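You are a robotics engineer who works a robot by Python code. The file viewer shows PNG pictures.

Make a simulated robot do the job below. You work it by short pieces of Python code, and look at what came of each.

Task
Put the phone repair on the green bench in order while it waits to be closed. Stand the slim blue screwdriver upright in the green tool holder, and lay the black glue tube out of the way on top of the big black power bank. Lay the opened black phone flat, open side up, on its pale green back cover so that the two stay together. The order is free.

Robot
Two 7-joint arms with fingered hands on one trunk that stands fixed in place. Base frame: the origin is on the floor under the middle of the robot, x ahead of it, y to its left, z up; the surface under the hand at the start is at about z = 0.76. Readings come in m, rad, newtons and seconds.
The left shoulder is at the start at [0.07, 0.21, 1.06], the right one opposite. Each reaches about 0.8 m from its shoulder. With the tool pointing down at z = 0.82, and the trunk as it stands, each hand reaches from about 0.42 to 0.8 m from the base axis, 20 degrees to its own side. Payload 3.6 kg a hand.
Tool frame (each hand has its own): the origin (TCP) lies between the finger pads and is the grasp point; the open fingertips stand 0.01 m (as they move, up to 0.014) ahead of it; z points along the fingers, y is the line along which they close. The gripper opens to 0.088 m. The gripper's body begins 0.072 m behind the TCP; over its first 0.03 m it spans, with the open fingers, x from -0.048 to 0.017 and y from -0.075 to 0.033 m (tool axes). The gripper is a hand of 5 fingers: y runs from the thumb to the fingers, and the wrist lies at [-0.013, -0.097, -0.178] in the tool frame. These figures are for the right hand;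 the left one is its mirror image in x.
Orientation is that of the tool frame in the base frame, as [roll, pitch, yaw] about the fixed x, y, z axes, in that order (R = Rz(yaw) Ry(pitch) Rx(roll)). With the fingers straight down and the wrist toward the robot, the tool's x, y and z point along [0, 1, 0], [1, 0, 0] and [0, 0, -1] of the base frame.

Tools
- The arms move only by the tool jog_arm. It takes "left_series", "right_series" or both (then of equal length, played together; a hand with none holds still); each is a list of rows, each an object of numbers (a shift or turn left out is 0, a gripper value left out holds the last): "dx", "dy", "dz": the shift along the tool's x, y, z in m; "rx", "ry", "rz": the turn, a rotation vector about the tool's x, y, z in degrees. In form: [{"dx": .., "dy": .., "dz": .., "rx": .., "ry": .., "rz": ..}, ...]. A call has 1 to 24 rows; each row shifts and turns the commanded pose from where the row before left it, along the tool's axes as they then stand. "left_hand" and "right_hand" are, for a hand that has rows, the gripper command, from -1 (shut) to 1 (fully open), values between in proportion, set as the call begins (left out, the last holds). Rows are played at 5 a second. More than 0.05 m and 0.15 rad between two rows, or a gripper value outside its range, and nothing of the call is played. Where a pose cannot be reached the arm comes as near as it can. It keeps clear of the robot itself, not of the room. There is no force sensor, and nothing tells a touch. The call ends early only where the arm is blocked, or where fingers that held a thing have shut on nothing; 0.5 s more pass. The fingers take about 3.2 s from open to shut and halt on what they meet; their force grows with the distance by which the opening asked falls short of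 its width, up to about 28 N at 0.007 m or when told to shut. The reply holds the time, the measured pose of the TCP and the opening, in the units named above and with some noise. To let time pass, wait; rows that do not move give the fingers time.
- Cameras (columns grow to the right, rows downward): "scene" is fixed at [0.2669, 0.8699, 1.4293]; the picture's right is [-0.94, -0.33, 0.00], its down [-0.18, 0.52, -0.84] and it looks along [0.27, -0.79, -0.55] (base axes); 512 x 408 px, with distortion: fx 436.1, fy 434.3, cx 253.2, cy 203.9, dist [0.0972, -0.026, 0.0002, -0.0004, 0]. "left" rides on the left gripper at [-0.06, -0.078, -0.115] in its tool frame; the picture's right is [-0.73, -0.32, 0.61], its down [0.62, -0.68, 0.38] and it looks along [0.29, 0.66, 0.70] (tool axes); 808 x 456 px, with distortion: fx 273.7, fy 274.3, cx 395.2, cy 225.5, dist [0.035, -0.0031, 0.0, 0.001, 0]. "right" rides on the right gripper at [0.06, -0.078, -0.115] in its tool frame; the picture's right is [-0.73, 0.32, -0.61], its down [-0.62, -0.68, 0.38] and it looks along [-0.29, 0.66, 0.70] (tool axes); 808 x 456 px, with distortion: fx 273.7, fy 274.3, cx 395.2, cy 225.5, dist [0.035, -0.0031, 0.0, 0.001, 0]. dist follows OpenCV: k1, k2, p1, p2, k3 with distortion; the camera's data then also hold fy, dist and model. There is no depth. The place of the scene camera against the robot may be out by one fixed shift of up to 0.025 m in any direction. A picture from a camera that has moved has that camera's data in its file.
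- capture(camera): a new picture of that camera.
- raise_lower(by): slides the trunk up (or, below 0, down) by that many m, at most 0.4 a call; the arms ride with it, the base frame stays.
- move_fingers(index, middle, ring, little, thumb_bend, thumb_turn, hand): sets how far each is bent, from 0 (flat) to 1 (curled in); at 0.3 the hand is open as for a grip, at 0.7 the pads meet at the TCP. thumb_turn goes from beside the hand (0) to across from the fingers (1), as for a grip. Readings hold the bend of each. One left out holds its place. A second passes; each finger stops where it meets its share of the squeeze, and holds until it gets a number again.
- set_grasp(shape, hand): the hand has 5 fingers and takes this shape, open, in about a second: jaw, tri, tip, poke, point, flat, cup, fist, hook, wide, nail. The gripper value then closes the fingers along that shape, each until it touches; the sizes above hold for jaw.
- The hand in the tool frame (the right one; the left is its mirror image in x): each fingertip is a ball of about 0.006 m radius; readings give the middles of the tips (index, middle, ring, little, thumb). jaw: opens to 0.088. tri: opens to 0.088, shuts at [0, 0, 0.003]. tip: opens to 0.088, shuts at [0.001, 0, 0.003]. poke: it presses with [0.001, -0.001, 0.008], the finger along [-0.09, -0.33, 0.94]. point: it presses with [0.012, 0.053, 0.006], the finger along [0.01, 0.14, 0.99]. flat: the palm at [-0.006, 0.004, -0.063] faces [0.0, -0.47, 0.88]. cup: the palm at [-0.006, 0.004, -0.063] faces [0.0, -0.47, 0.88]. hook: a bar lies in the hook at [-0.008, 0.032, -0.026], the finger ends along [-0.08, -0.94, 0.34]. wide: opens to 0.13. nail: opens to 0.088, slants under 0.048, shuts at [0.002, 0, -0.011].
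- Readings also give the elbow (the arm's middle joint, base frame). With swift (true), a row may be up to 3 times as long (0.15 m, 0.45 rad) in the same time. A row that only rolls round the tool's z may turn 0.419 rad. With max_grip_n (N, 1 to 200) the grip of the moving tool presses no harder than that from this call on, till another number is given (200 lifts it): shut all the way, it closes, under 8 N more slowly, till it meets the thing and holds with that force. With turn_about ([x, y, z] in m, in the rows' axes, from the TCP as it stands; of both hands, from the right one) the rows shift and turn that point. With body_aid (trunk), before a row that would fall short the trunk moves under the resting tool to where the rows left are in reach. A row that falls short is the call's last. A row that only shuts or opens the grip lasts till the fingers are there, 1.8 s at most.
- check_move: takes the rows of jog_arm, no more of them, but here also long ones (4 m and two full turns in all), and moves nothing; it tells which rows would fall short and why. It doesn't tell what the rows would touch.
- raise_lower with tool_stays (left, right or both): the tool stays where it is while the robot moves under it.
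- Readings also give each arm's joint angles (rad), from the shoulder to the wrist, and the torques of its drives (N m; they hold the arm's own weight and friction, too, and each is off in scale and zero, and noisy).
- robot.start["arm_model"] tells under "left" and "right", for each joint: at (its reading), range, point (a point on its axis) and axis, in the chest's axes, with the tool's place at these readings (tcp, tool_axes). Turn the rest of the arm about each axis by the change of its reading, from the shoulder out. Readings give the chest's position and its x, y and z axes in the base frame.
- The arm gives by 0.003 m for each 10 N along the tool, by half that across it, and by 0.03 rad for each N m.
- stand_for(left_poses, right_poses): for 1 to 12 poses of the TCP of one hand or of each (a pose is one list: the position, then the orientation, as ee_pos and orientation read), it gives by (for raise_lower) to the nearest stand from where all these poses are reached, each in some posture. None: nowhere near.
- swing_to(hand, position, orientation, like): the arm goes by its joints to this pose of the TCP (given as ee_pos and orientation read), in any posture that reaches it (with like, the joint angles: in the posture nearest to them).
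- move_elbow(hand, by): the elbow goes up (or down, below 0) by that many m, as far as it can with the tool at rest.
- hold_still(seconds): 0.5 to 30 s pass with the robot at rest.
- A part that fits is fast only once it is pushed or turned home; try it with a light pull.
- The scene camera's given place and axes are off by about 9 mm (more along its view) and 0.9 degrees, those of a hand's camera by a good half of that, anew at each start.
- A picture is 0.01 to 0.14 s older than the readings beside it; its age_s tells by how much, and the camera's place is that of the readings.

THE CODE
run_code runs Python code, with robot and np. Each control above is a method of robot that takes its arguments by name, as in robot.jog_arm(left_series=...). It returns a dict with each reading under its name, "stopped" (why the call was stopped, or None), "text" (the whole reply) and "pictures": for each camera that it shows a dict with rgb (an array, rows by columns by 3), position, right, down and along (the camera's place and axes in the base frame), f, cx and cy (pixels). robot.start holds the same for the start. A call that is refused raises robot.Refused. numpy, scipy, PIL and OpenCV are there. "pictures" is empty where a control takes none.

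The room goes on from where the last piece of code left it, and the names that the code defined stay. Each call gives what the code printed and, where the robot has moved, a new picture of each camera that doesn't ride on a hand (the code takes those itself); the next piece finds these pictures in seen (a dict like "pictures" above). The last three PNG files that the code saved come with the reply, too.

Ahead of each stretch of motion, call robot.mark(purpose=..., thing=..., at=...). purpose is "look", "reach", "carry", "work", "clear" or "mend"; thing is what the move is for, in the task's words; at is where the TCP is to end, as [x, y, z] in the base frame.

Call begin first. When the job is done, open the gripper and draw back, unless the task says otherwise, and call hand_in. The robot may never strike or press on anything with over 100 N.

Request:
begin()

```text
The code runs in /workdir/runs/start0.
time_s: 0.0
left_ee_pos: [0.4443, 0.3562, 1.1598]
left_orientation: [-3.14, 0.002, 1.571]
left_finger_gap: 0.0877
left_shape: jaw
left_bend: [0.3, 0.3, 0.3, 0.3, 0.3, 0.97]
left_fingertips: [[-0.0052, 0.0489, 0.0017], [0.0086, 0.0502, 0.0028], [0.0227, 0.0502, 0.0002], [0.0361, 0.0476, -0.0169], [-0.0007, -0.0496, 0.0011]]
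left_joint angles: [0.042, 2.126, 0.468, 1.784, 1.981, -1.286, 0.443]
left_joint torques: [5.47, 8.41, 5.03, -2.77, -0.24, 0.48, 0.05]
left_elbow: [0.0891, 0.4621, 1.2348]
right_ee_pos: [0.5581, -0.1052, 1.1806]
right_orientation: [-3.138, 0.0, 1.568]
right_finger_gap: 0.0878
right_shape: jaw
right_bend: [0.3, 0.3, 0.3, 0.3, 0.3, 0.97]
right_fingertips: [[0.0052, 0.0492, 0.0022], [-0.0087, 0.0504, 0.0026], [-0.0229, 0.0494, 0.0001], [-0.0365, 0.0475, -0.016], [-0.0002, -0.0498, 0.0005]]
right_joint angles: [2.403, 0.464, -1.854, 1.379, -1.368, 1.41, -2.265]
right_joint torques: [9.19, -0.6, 6.34, -2.57, -0.25, -0.36, -0.02]
right_elbow: [0.2693, -0.3217, 1.2671]
trunk travel left (down, up): [-0.596, 0.344]
chest position: [0.0024, -0.0003, 1.0608]
chest axes: [[1.0, 0.0002, -0.0022], [-0.0002, 1.0, -0.0009], [0.0022, 0.0009, 1.0]]
at 0 s; pictures: scene
```

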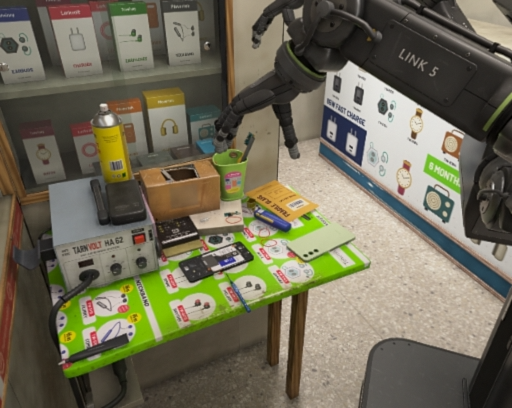

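```python
from PIL import Image
import cv2, json
print(robot.start.keys())
def save(p,name,scale=1,crop=None):
    im=Image.fromarray(np.asarray(p['rgb']).astype(np.uint8))
    if crop: im=im.crop(crop)
    if scale!=1: im=im.resize((int(im.width*scale),int(im.height*scale)),Image.LANCZOS)
    im.save(name)
S0=robot.capture(camera='scene')
L0=robot.capture(camera='left')
R0=robot.capture(camera='right')
print(S0.keys()); print(S0['text'])
for r in (S0,L0,R0):
    for k,p in r['pictures'].items():
        print(k,{a:b for a,b in p.items() if a!='rgb'})
save(S0['pictures']['scene'],'s.png',4,(20,130,390,390))
save(L0['pictures']['left'],'l.png',2)
save(R0['pictures']['right'],'r.png',2)
print(robot.start['arm_model'])
```

```text
dict_keys(['stopped', 'text', 'time_s', 'left_ee_pos', 'left_orientation', 'left_finger_gap', 'left_shape', 'left_bend', 'left_fingertips', 'left_joint angles', 'left_joint torques', 'left_elbow', 'right_ee_pos', 'right_orientation', 'right_finger_gap', 'right_shape', 'right_bend', 'right_fingertips', 'right_joint angles', 'right_joint torques', 'right_elbow', 'trunk travel left (down, up)', 'chest position', 'chest axes', 'pictures', 'arm_model'])
dict_keys(['stopped', 'text', 'taken', 'pictures'])
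taken
scene {'position': array([0.2669, 0.8699, 1.4293]), 'right': array([-0.9449, -0.3275,  0.    ]), 'down': array([-0.1798,  0.5188, -0.8358]), 'along': array([ 0.2737, -0.7897, -0.549 ]), 'f': 436.1, 'cx': 253.2, 'cy': 203.9, 'fy': 434.3, 'dist': array([ 0.0972, -0.026 ,  0.0002, -0.0004,  0.    ]), 'model': 'radial', 'age_s': 0.088}
left {'position': array([0.3653, 0.295 , 1.2744]), 'right': array([-0.3227, -0.7267, -0.6065]), 'down': array([-0.6825,  0.6225, -0.3829]), 'along': array([ 0.6558,  0.2903, -0.6969]), 'f': 273.7, 'cx': 395.2, 'cy': 225.5, 'fy': 274.3, 'dist': array([ 0.035 , -0.0031,  0.    ,  0.001 ,  0.    ]), 'model': 'radial', 'age_s': 0.085}
right {'position': array([ 0.4805, -0.0463,  1.2957]), 'right': array([ 0.3232, -0.7261,  0.6069]), 'down': array([-0.6833, -0.6227, -0.3812]), 'along': array([ 0.6548, -0.2915, -0.6973]), 'f': 273.7, 'cx': 395.2, 'cy': 225.5, 'fy': 274.3, 'dist': array([ 0.035 , -0.0031,  0.    ,  0.001 ,  0.    ]), 'model': 'radial', 'age_s': 0.086}
{'left': {'at': [0.04119, 2.12581, 0.46705, 1.78303, 1.98095, -1.28613, 0.44244], 'range': [[-1.15192, 2.96706], [-0.40143, 2.56563], [-2.56563, 2.56563], [0.03491, 2.51327], [-2.86234, 2.86234], [-1.41372, 1.41372], [-3.00197, 3.00197]], 'point': [[0.0676, 0.1414, 0.0004], [0.0676, 0.2094, 0.0005], [0.0655, 0.2875, 0.049], [0.0861, 0.463, 0.1745], [0.171, 0.4474, 0.2201], [0.3414, 0.366, 0.2795], [0.3747, 0.366, 0.2357]], 'axis': [[0.0, -1.0, -0.0009], [0.9991, 0.0, 0.0434], [0.0229, -0.8494, -0.5273], [0.4828, 0.4712, -0.7382], [-0.8606, 0.4112, -0.3003], [-0.3411, -0.9035, -0.2596], [-0.6046, -0.0006, 0.7965]], 'slides': [False, False, False, False, False, False, False], 'tcp': [0.4389, 0.3535, 0.102], 'tool_axes': [[0.0001, 1.0, 0.0008], [1.0, -0.0001, 0.0035], [0.0035, 0.0008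, -1.0]]}, 'right': {'at': [2.40332, 0.46391, -1.85302, 1.37811, -1.36799, 1.4111, -2.26579], 'range': [[-1.15192, 2.96706], [-0.40143, 2.56563], [-2.56563, 2.56563], [0.03491, 2.51327], [-2.86234, 2.86234], [-1.41372, 1.41372], [-3.00197, 3.00197]], 'point': [[0.0676, -0.1433, 0.0002], [0.0676, -0.2112, 0.0001], [0.1229, -0.2525, 0.0611], [0.2662, -0.3237, 0.2072], [0.3366, -0.2707, 0.2493], [0.4556, -0.1208, 0.3001], [0.4889, -0.1208, 0.2563]], 'axis': [[0.0, -1.0, -0.0009], [0.7411, 0.0006, -0.6714], [0.6004, -0.4481, 0.6623], [-0.6281, 0.2484, 0.7374], [0.6008, 0.757, 0.2567], [-0.6108, 0.6419, -0.4635], [0.6046, 0.0003, -0.7965]], 'slides': [False, False, False, False, False, False, False], 'tcp': [0.5531, -0.1081, 0.1226], 'tool_axes': [[0.0014, 1.0, 0.0014], [1.0, -0.0014, 0.0035], [0.0035, 0.0014, -1.0]]}}
at 0 s; pictures: s.png, l.png, r.png
```

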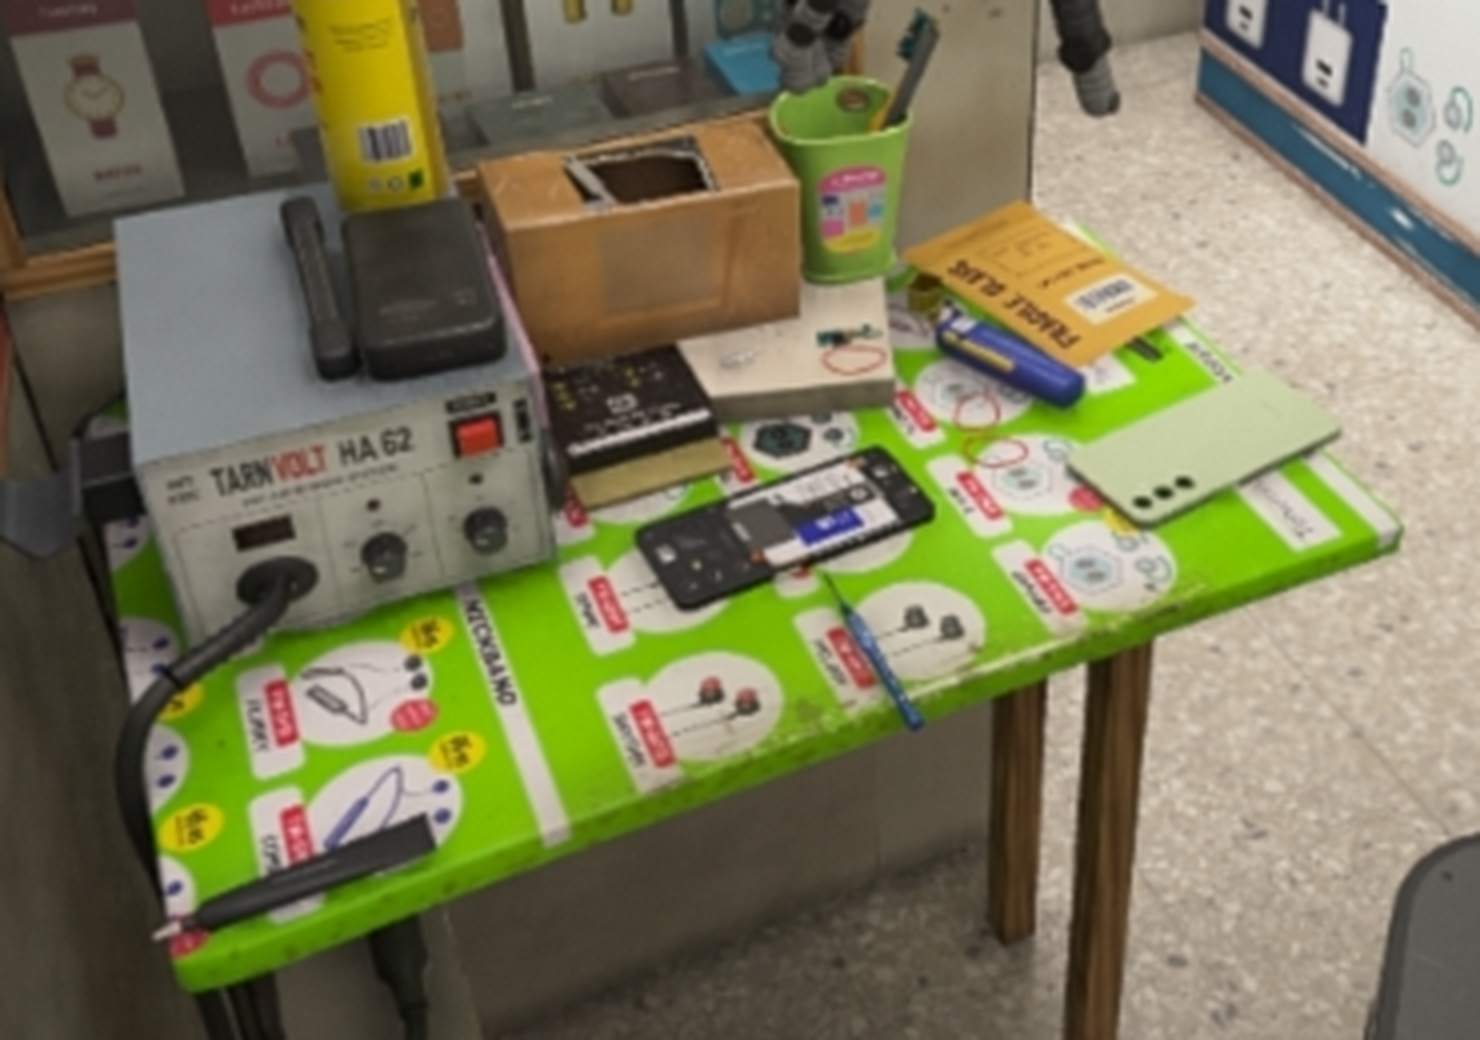

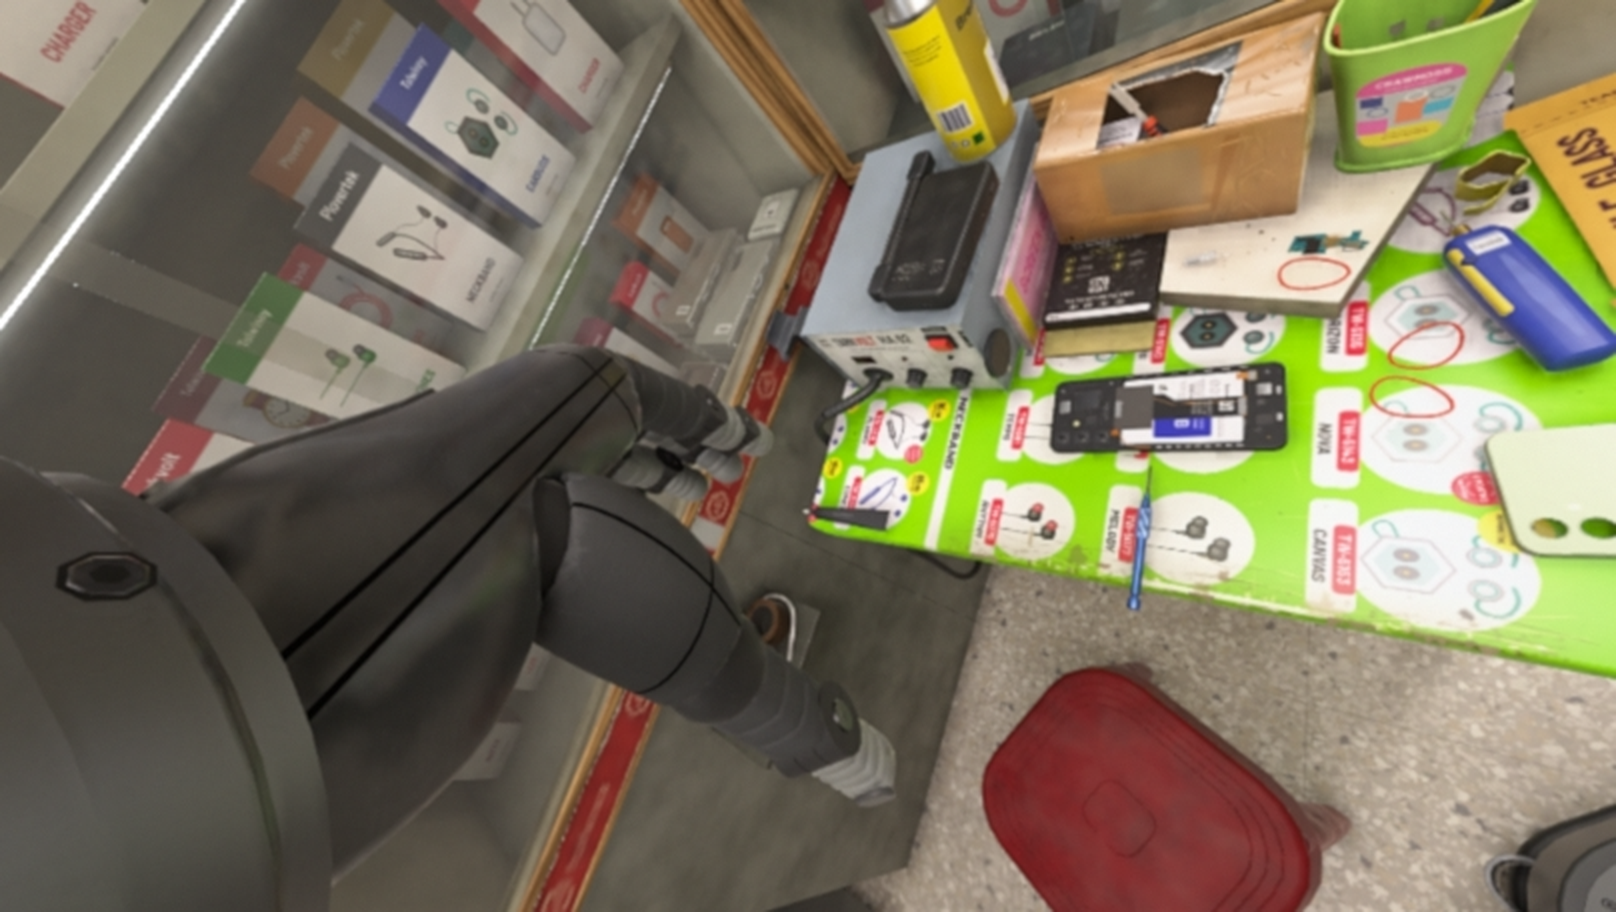

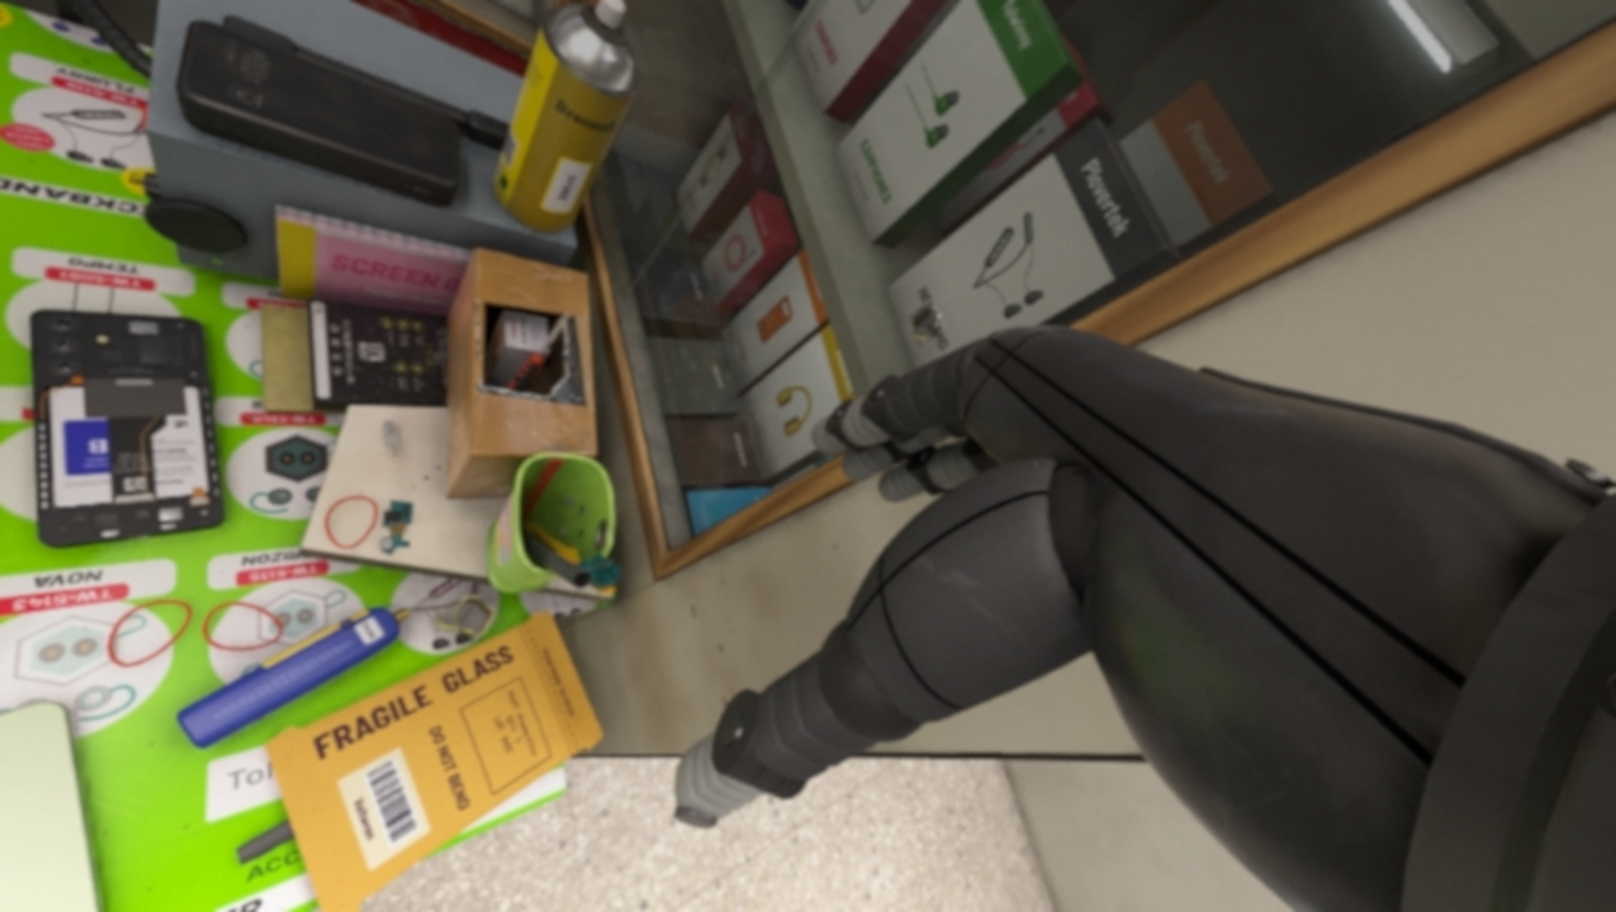

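```python
from scipy.spatial.transform import Rotation as Rot
from PIL import ImageDraw
def camK(p): return np.array([[p['f'],0,p['cx']],[0,p['fy'],p['cy']],[0,0,1.]])
def camR(p): return np.array([p['right'],p['down'],p['along']],float)
def proj(p,X):
    X=np.atleast_2d(np.asarray(X,float))
    Xc=(X-np.asarray(p['position']))@camR(p).T
    x=Xc[:,0]/Xc[:,2]; y=Xc[:,1]/Xc[:,2]
    k1,k2,p1,p2,k3=p['dist']
    r2=x*x+y*y; d=1+k1*r2+k2*r2**2+k3*r2**3
    xd=x*d+2*p1*x*y+p2*(r2+2*x*x); yd=y*d+p1*(r2+2*y*y)+2*p2*x*y
    uv=np.stack([p['f']*xd+p['cx'],p['fy']*yd+p['cy']],1)
    uv[(Xc[:,2]<=0.01)|(r2>4)]=-1e4
    return uv
def ray(p,uv):
    n=cv2.undistortPointsIter(np.array([[uv]],float),camK(p),np.asarray(p['dist'],float),None,None,(3,100,1e-9))[0,0]
    d=camR(p).T@np.array([n[0],n[1],1.]); return np.asarray(p['position'],float),d/np.linalg.norm(d)
def onz(p,uv,z):
    o,d=ray(p,uv); return o+d*(z-o[2])/d[2]
def tri(obs):
    A=np.zeros((3,3));b=np.zeros(3);rs=[ray(p,uv) for p,uv in obs]
    for o,d in rs:
        M=np.eye(3)-np.outer(d,d);A+=M;b+=M@o
    X=np.linalg.solve(A,b)
    return X,[round(float(np.linalg.norm(np.cross(X-o,d))),4) for o,d in rs]
def ortho(p,z,xr,yr,res=0.0005,grid=0.05,name=None):
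    # image: up=+x, left=+y
    xs=np.arange(xr[1],xr[0],-res); ys=np.arange(yr[1],yr[0],-res)
    Y,X=np.meshgrid(ys,xs)
    uv=proj(p,np.stack([X.ravel(),Y.ravel(),np.full(X.size,z)],1)).reshape(X.shape+(2,)).astype(np.float32)
    im=cv2.remap(np.asarray(p['rgb']).astype(np.uint8),uv[...,0],uv[...,1],cv2.INTER_CUBIC)
    I=Image.fromarray(im)
    if grid:
        D=ImageDraw.Draw(I,'RGBA')
        for x in np.arange(np.ceil(xr[0]/grid)*grid,xr[1],grid):
            r=(xr[1]-x)/res; D.line([(0,r),(I.width,r)],fill=(0,255,255,90)); D.text((2,r),'%.3f'%x,fill=(255,0,0))
        for y in np.arange(np.ceil(yr[0]/grid)*grid,yr[1],grid):
            c=(yr[1]-y)/res; D.line([(c,0),(c,I.height)],fill=(0,255,255,90)); D.text((c+2,2),'%.3f'%y,fill=(255,0,0))
    if name: I.save(name)
    return I
def avgcap(cam,n=6):
    ps=[robot.capture(camera=cam)['pictures'][cam] for i in range(n)]
    p=dict(ps[-1]); p['rgb']=np.mean([np.asarray(q['rgb'],float) for q in ps],0).round().astype(np.uint8)
    p['position']=np.mean([q['position'] for q in ps],0)
    M=np.mean([camR(q) for q in ps],0); U,_,Vt=np.linalg.svd(M); M=U@Vt
    p['right'],p['down'],p['along']=M
    return p
s0=avgcap('scene');l0=avgcap('left');r0=avgcap('right')
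for p,n in ((s0,'s'),(l0,'l'),(r0,'r')):
    ortho(p,0.76,(0.15,0.95),(-0.45,0.35),0.0007,name='o'+n+'.png')
```

```text
at 0 s; pictures: os.png, ol.png, or.png
```

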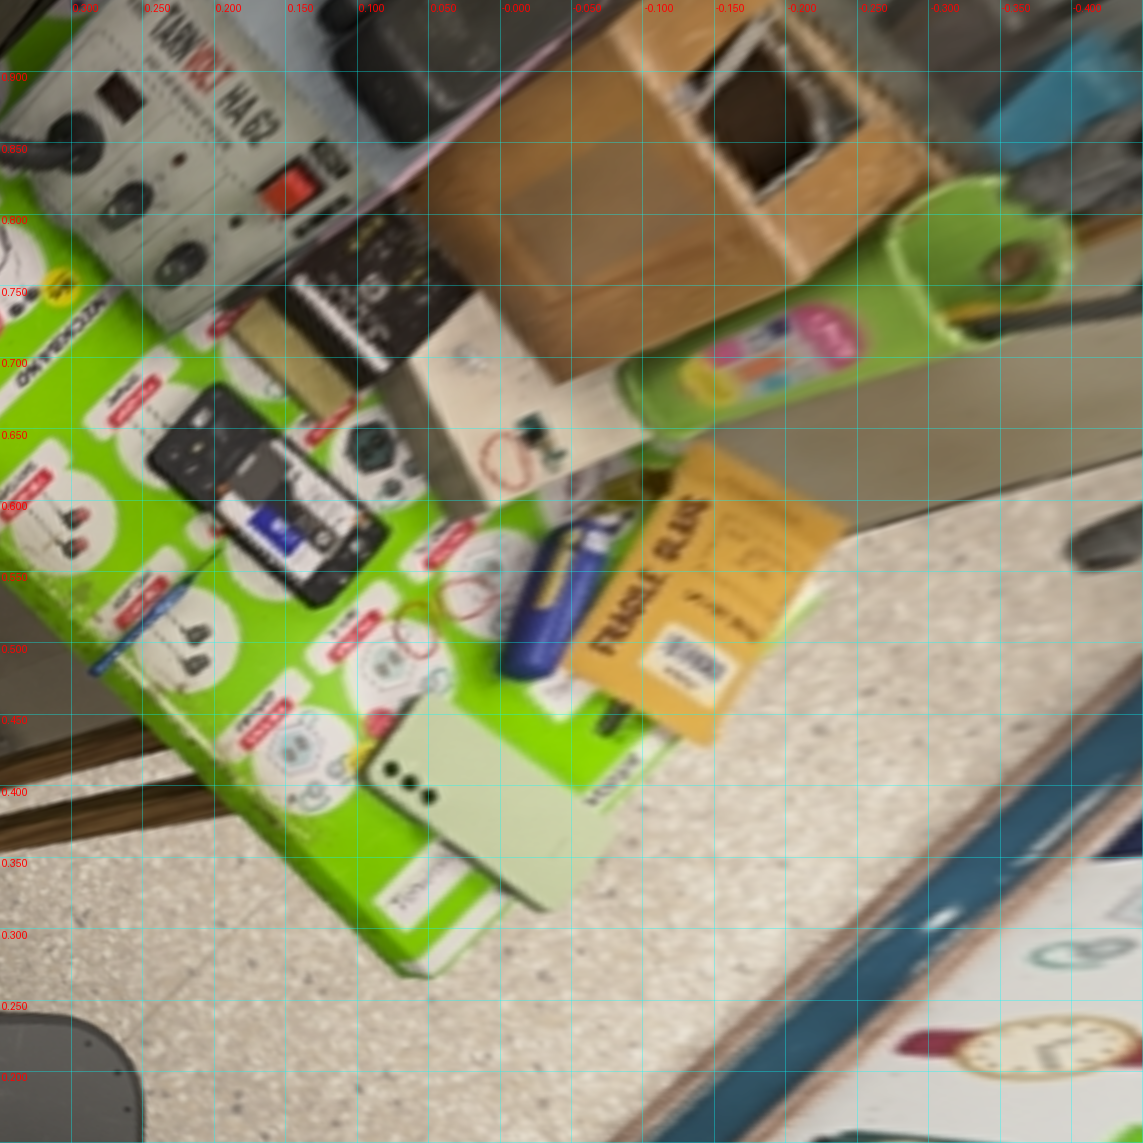

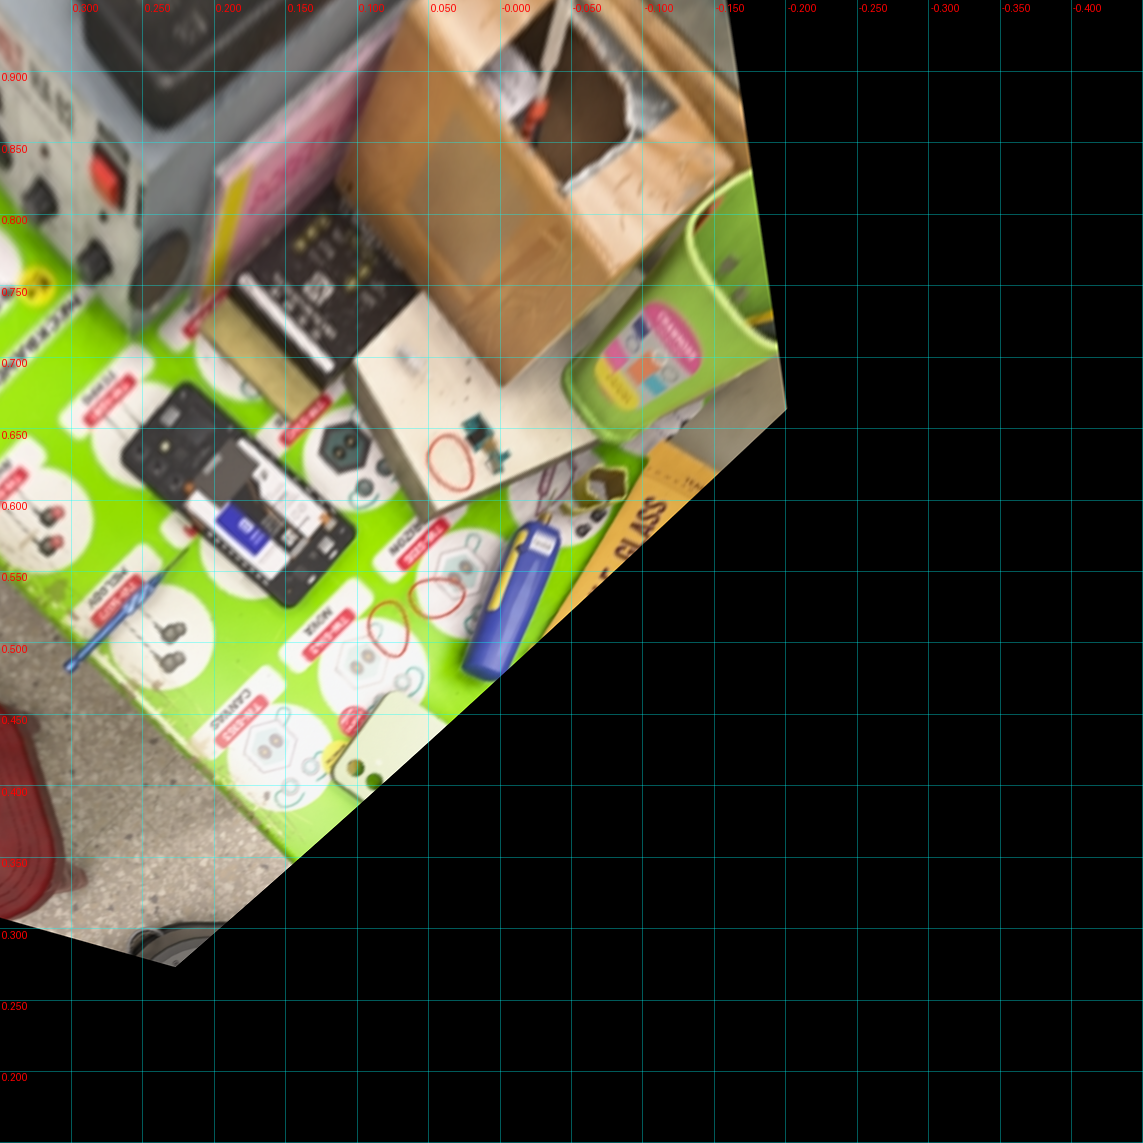

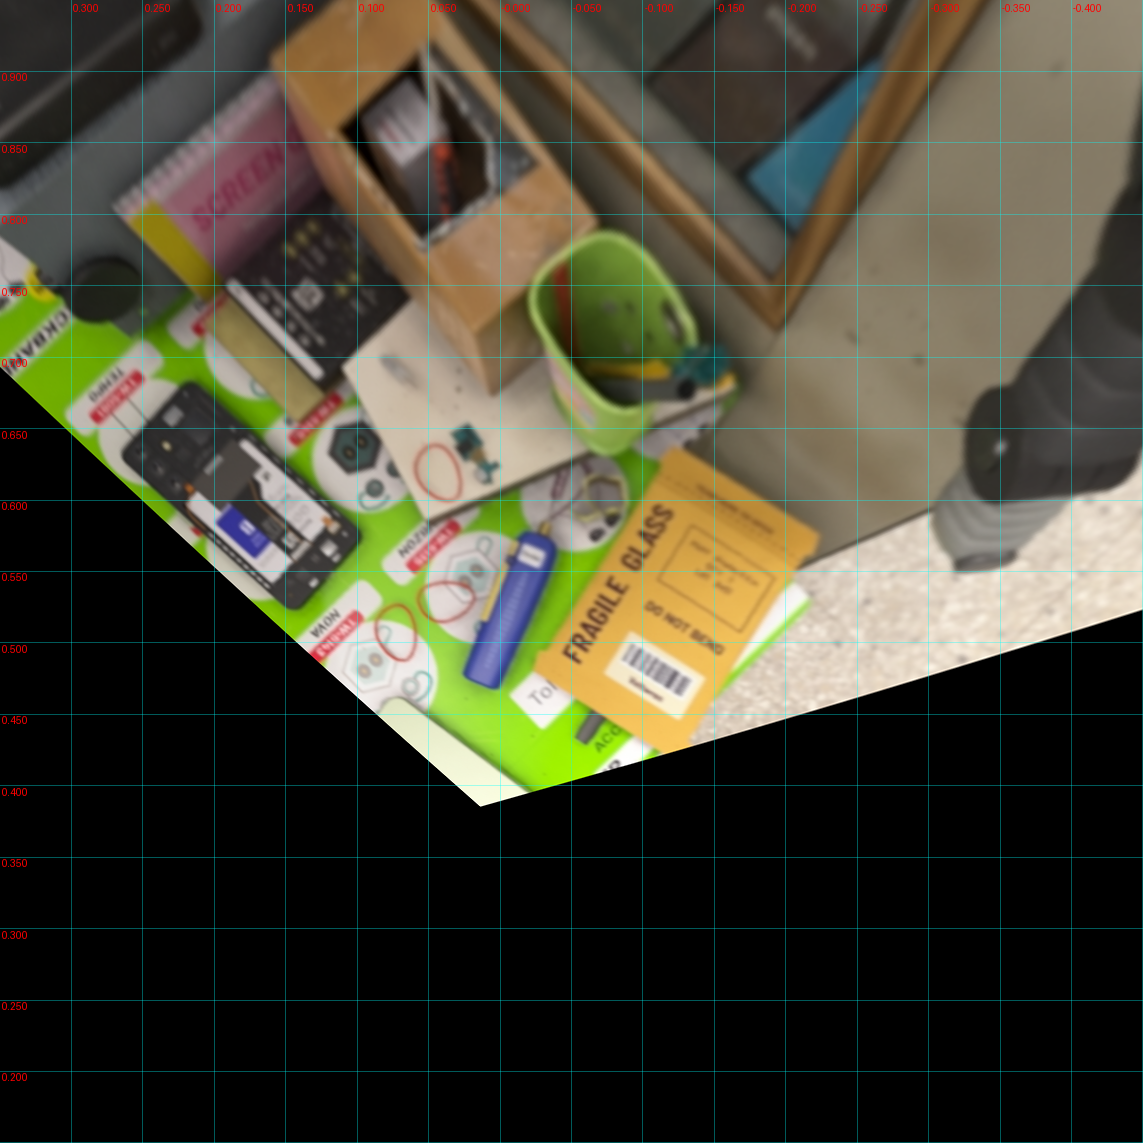

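```python
a=ortho(s0,0.76,(0.6,1.1),(0.2,0.7),0.0007)
b=ortho(l0,0.76,(0.6,1.1),(0.2,0.7),0.0007)
def hcat(ims,name):
    W=sum(i.width for i in ims);H=max(i.height for i in ims)
    I=Image.new('RGB',(W,H));x=0
    for i in ims: I.paste(i,(x,0));x+=i.width
    I.save(name)
hcat([a,b],'o1.png')
save(s0,'s.png',3)
save(l0,'l.png',4,(380,0,808,330))
```

```text
at 0 s; pictures: o1.png, s.png, l.png
```

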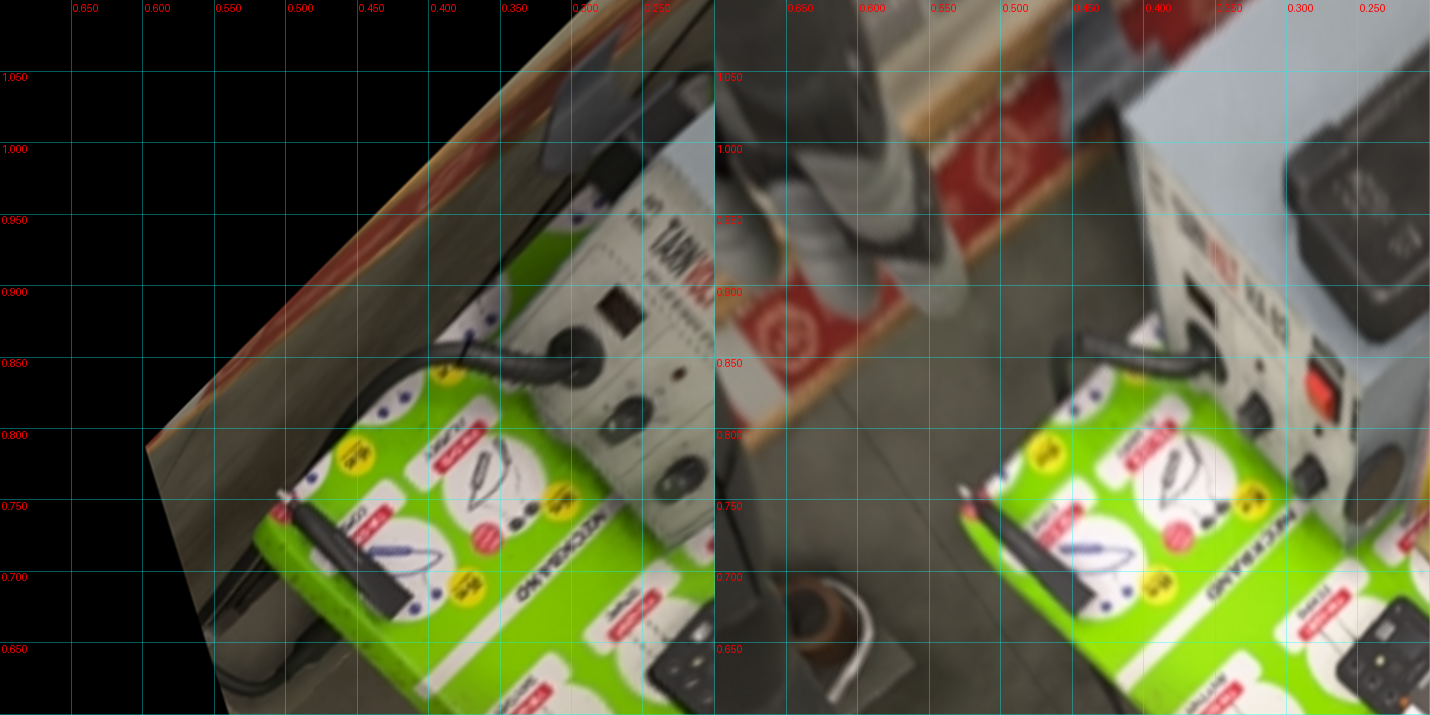

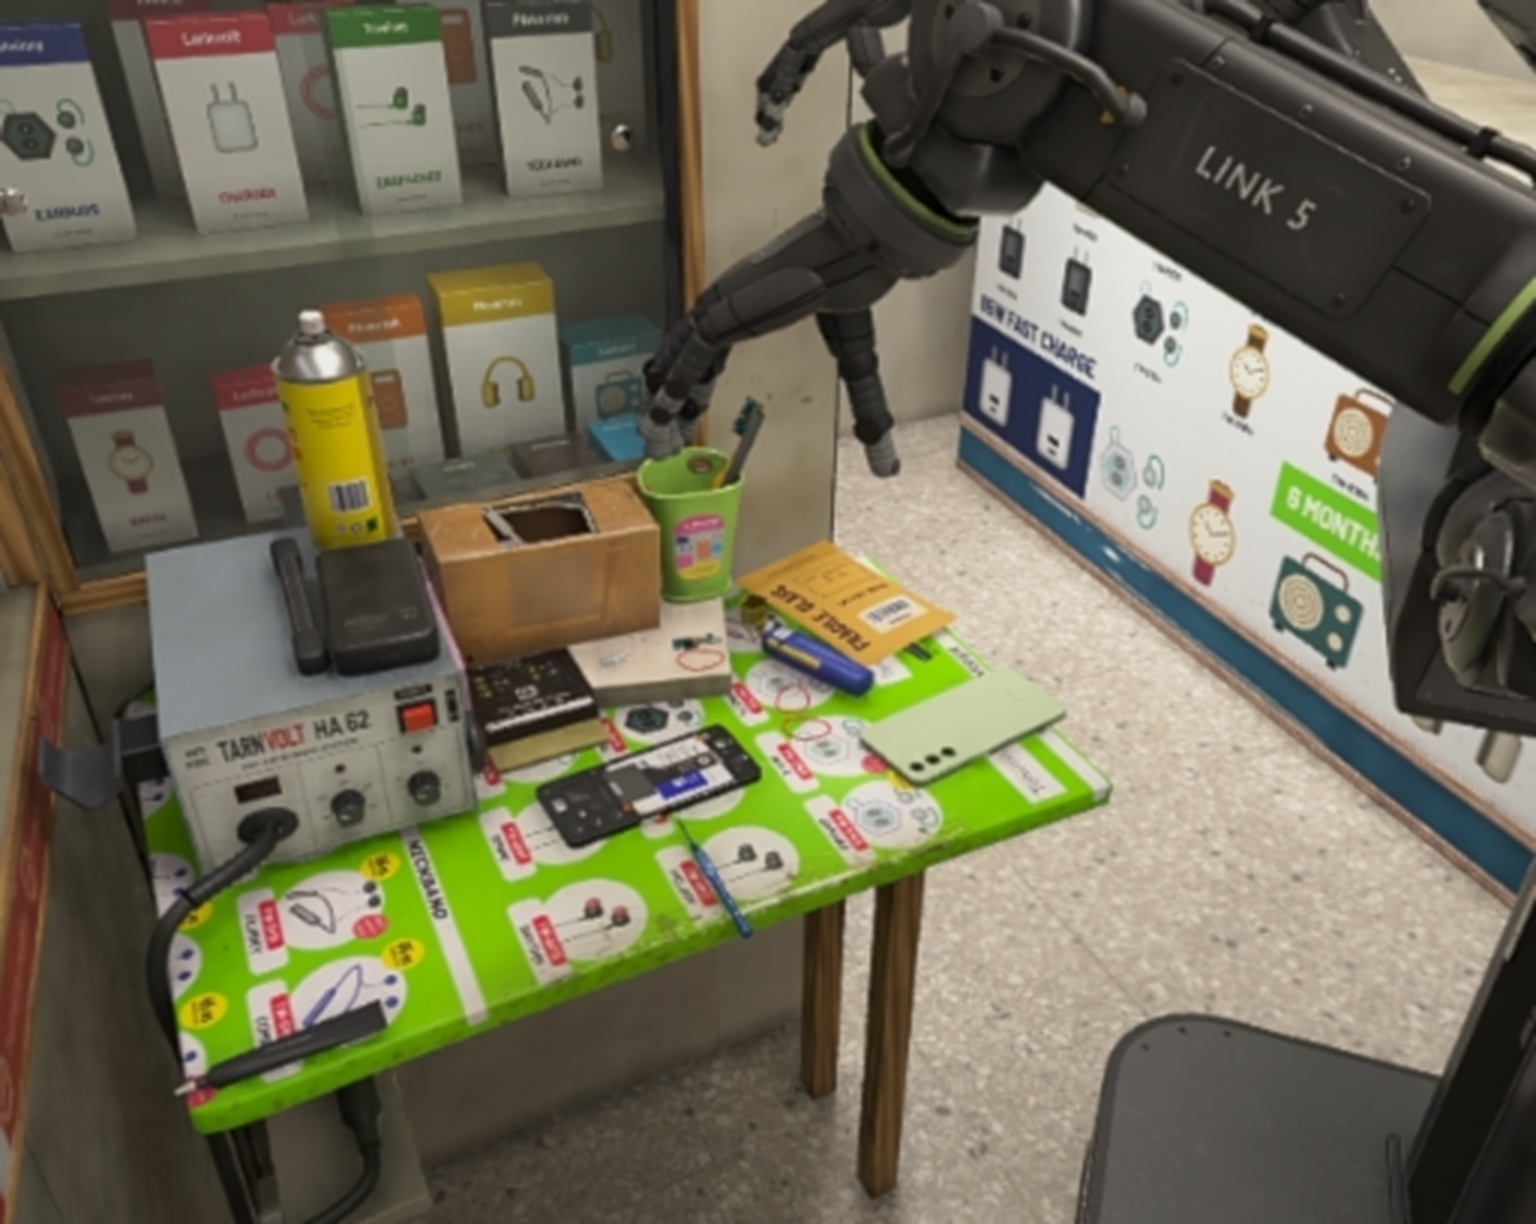

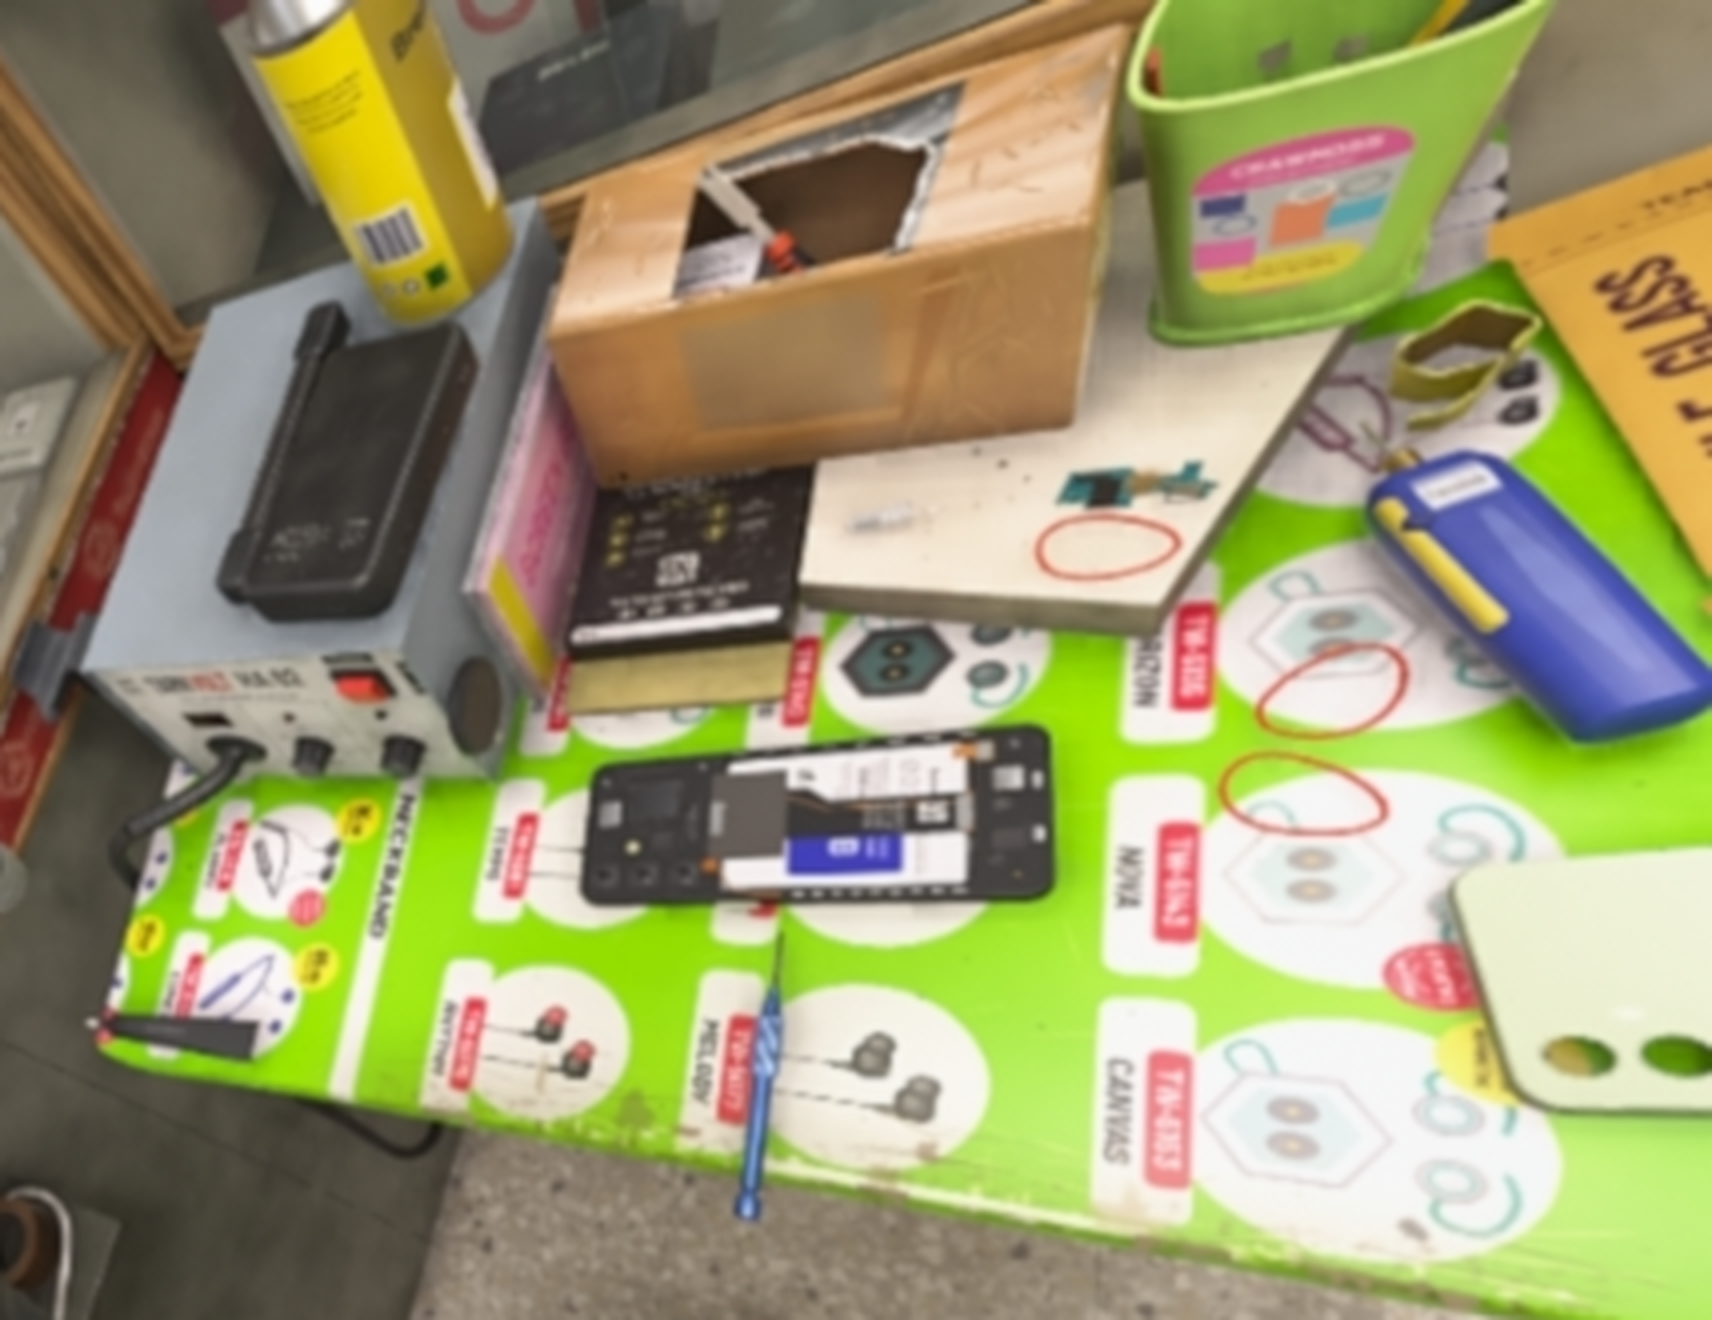

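```python
st=robot.start
def pose(r,h): return np.array(r[h+'_ee_pos']),Rot.from_euler('xyz',r[h+'_orientation']).as_matrix()
def tips(r,h):
    P,R=pose(r,h); return P+np.array(r[h+'_fingertips'])@R.T
def overlay(p,pts,name=None,scale=3,crop=None,rad=None,lines=None,col=(255,0,0)):
    im=Image.fromarray(np.asarray(p['rgb']).astype(np.uint8))
    if crop is None: crop=(0,0,im.width,im.height)
    im=im.crop(crop); im=im.resize((int(im.width*scale),int(im.height*scale)),Image.LANCZOS)
    D=ImageDraw.Draw(im)
    f=lambda uv:((uv[0]+.5-crop[0])*scale,(uv[1]+.5-crop[1])*scale)
    if pts is not None and len(pts):
        pts=np.atleast_2d(pts)
        for X,uv in zip(pts,proj(p,pts)):
            u,v=f(uv)
            if rad:
                d=X-p['position'];d/=np.linalg.norm(d);a=np.cross(d,[0.3,0.1,1]);a/=np.linalg.norm(a);b=np.cross(d,a)
                c=[X+rad*(np.cos(t)*a+np.sin(t)*b) for t in np.linspace(0,2*np.pi,25)]
                D.line([f(q) for q in proj(p,c)],fill=col)
            D.ellipse([u-2,v-2,u+2,v+2],fill=col)
    for l in (lines or []):
        D.line([f(q) for q in proj(p,l)],fill=(0,255,255))
    if name: im.save(name)
    return im
a=overlay(l0,tips(st,'left'),None,4,(280,170,480,420),0.006)
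b=overlay(r0,tips(st,'right'),None,4,(320,170,520,420),0.006)
hcat([a,b],'a.png')
overlay(s0,np.vstack([tips(st,'left'),tips(st,'right')]),'b.png',6,(190,0,330,180),0.006)
```

```text
at 0 s; pictures: a.png, b.png
```

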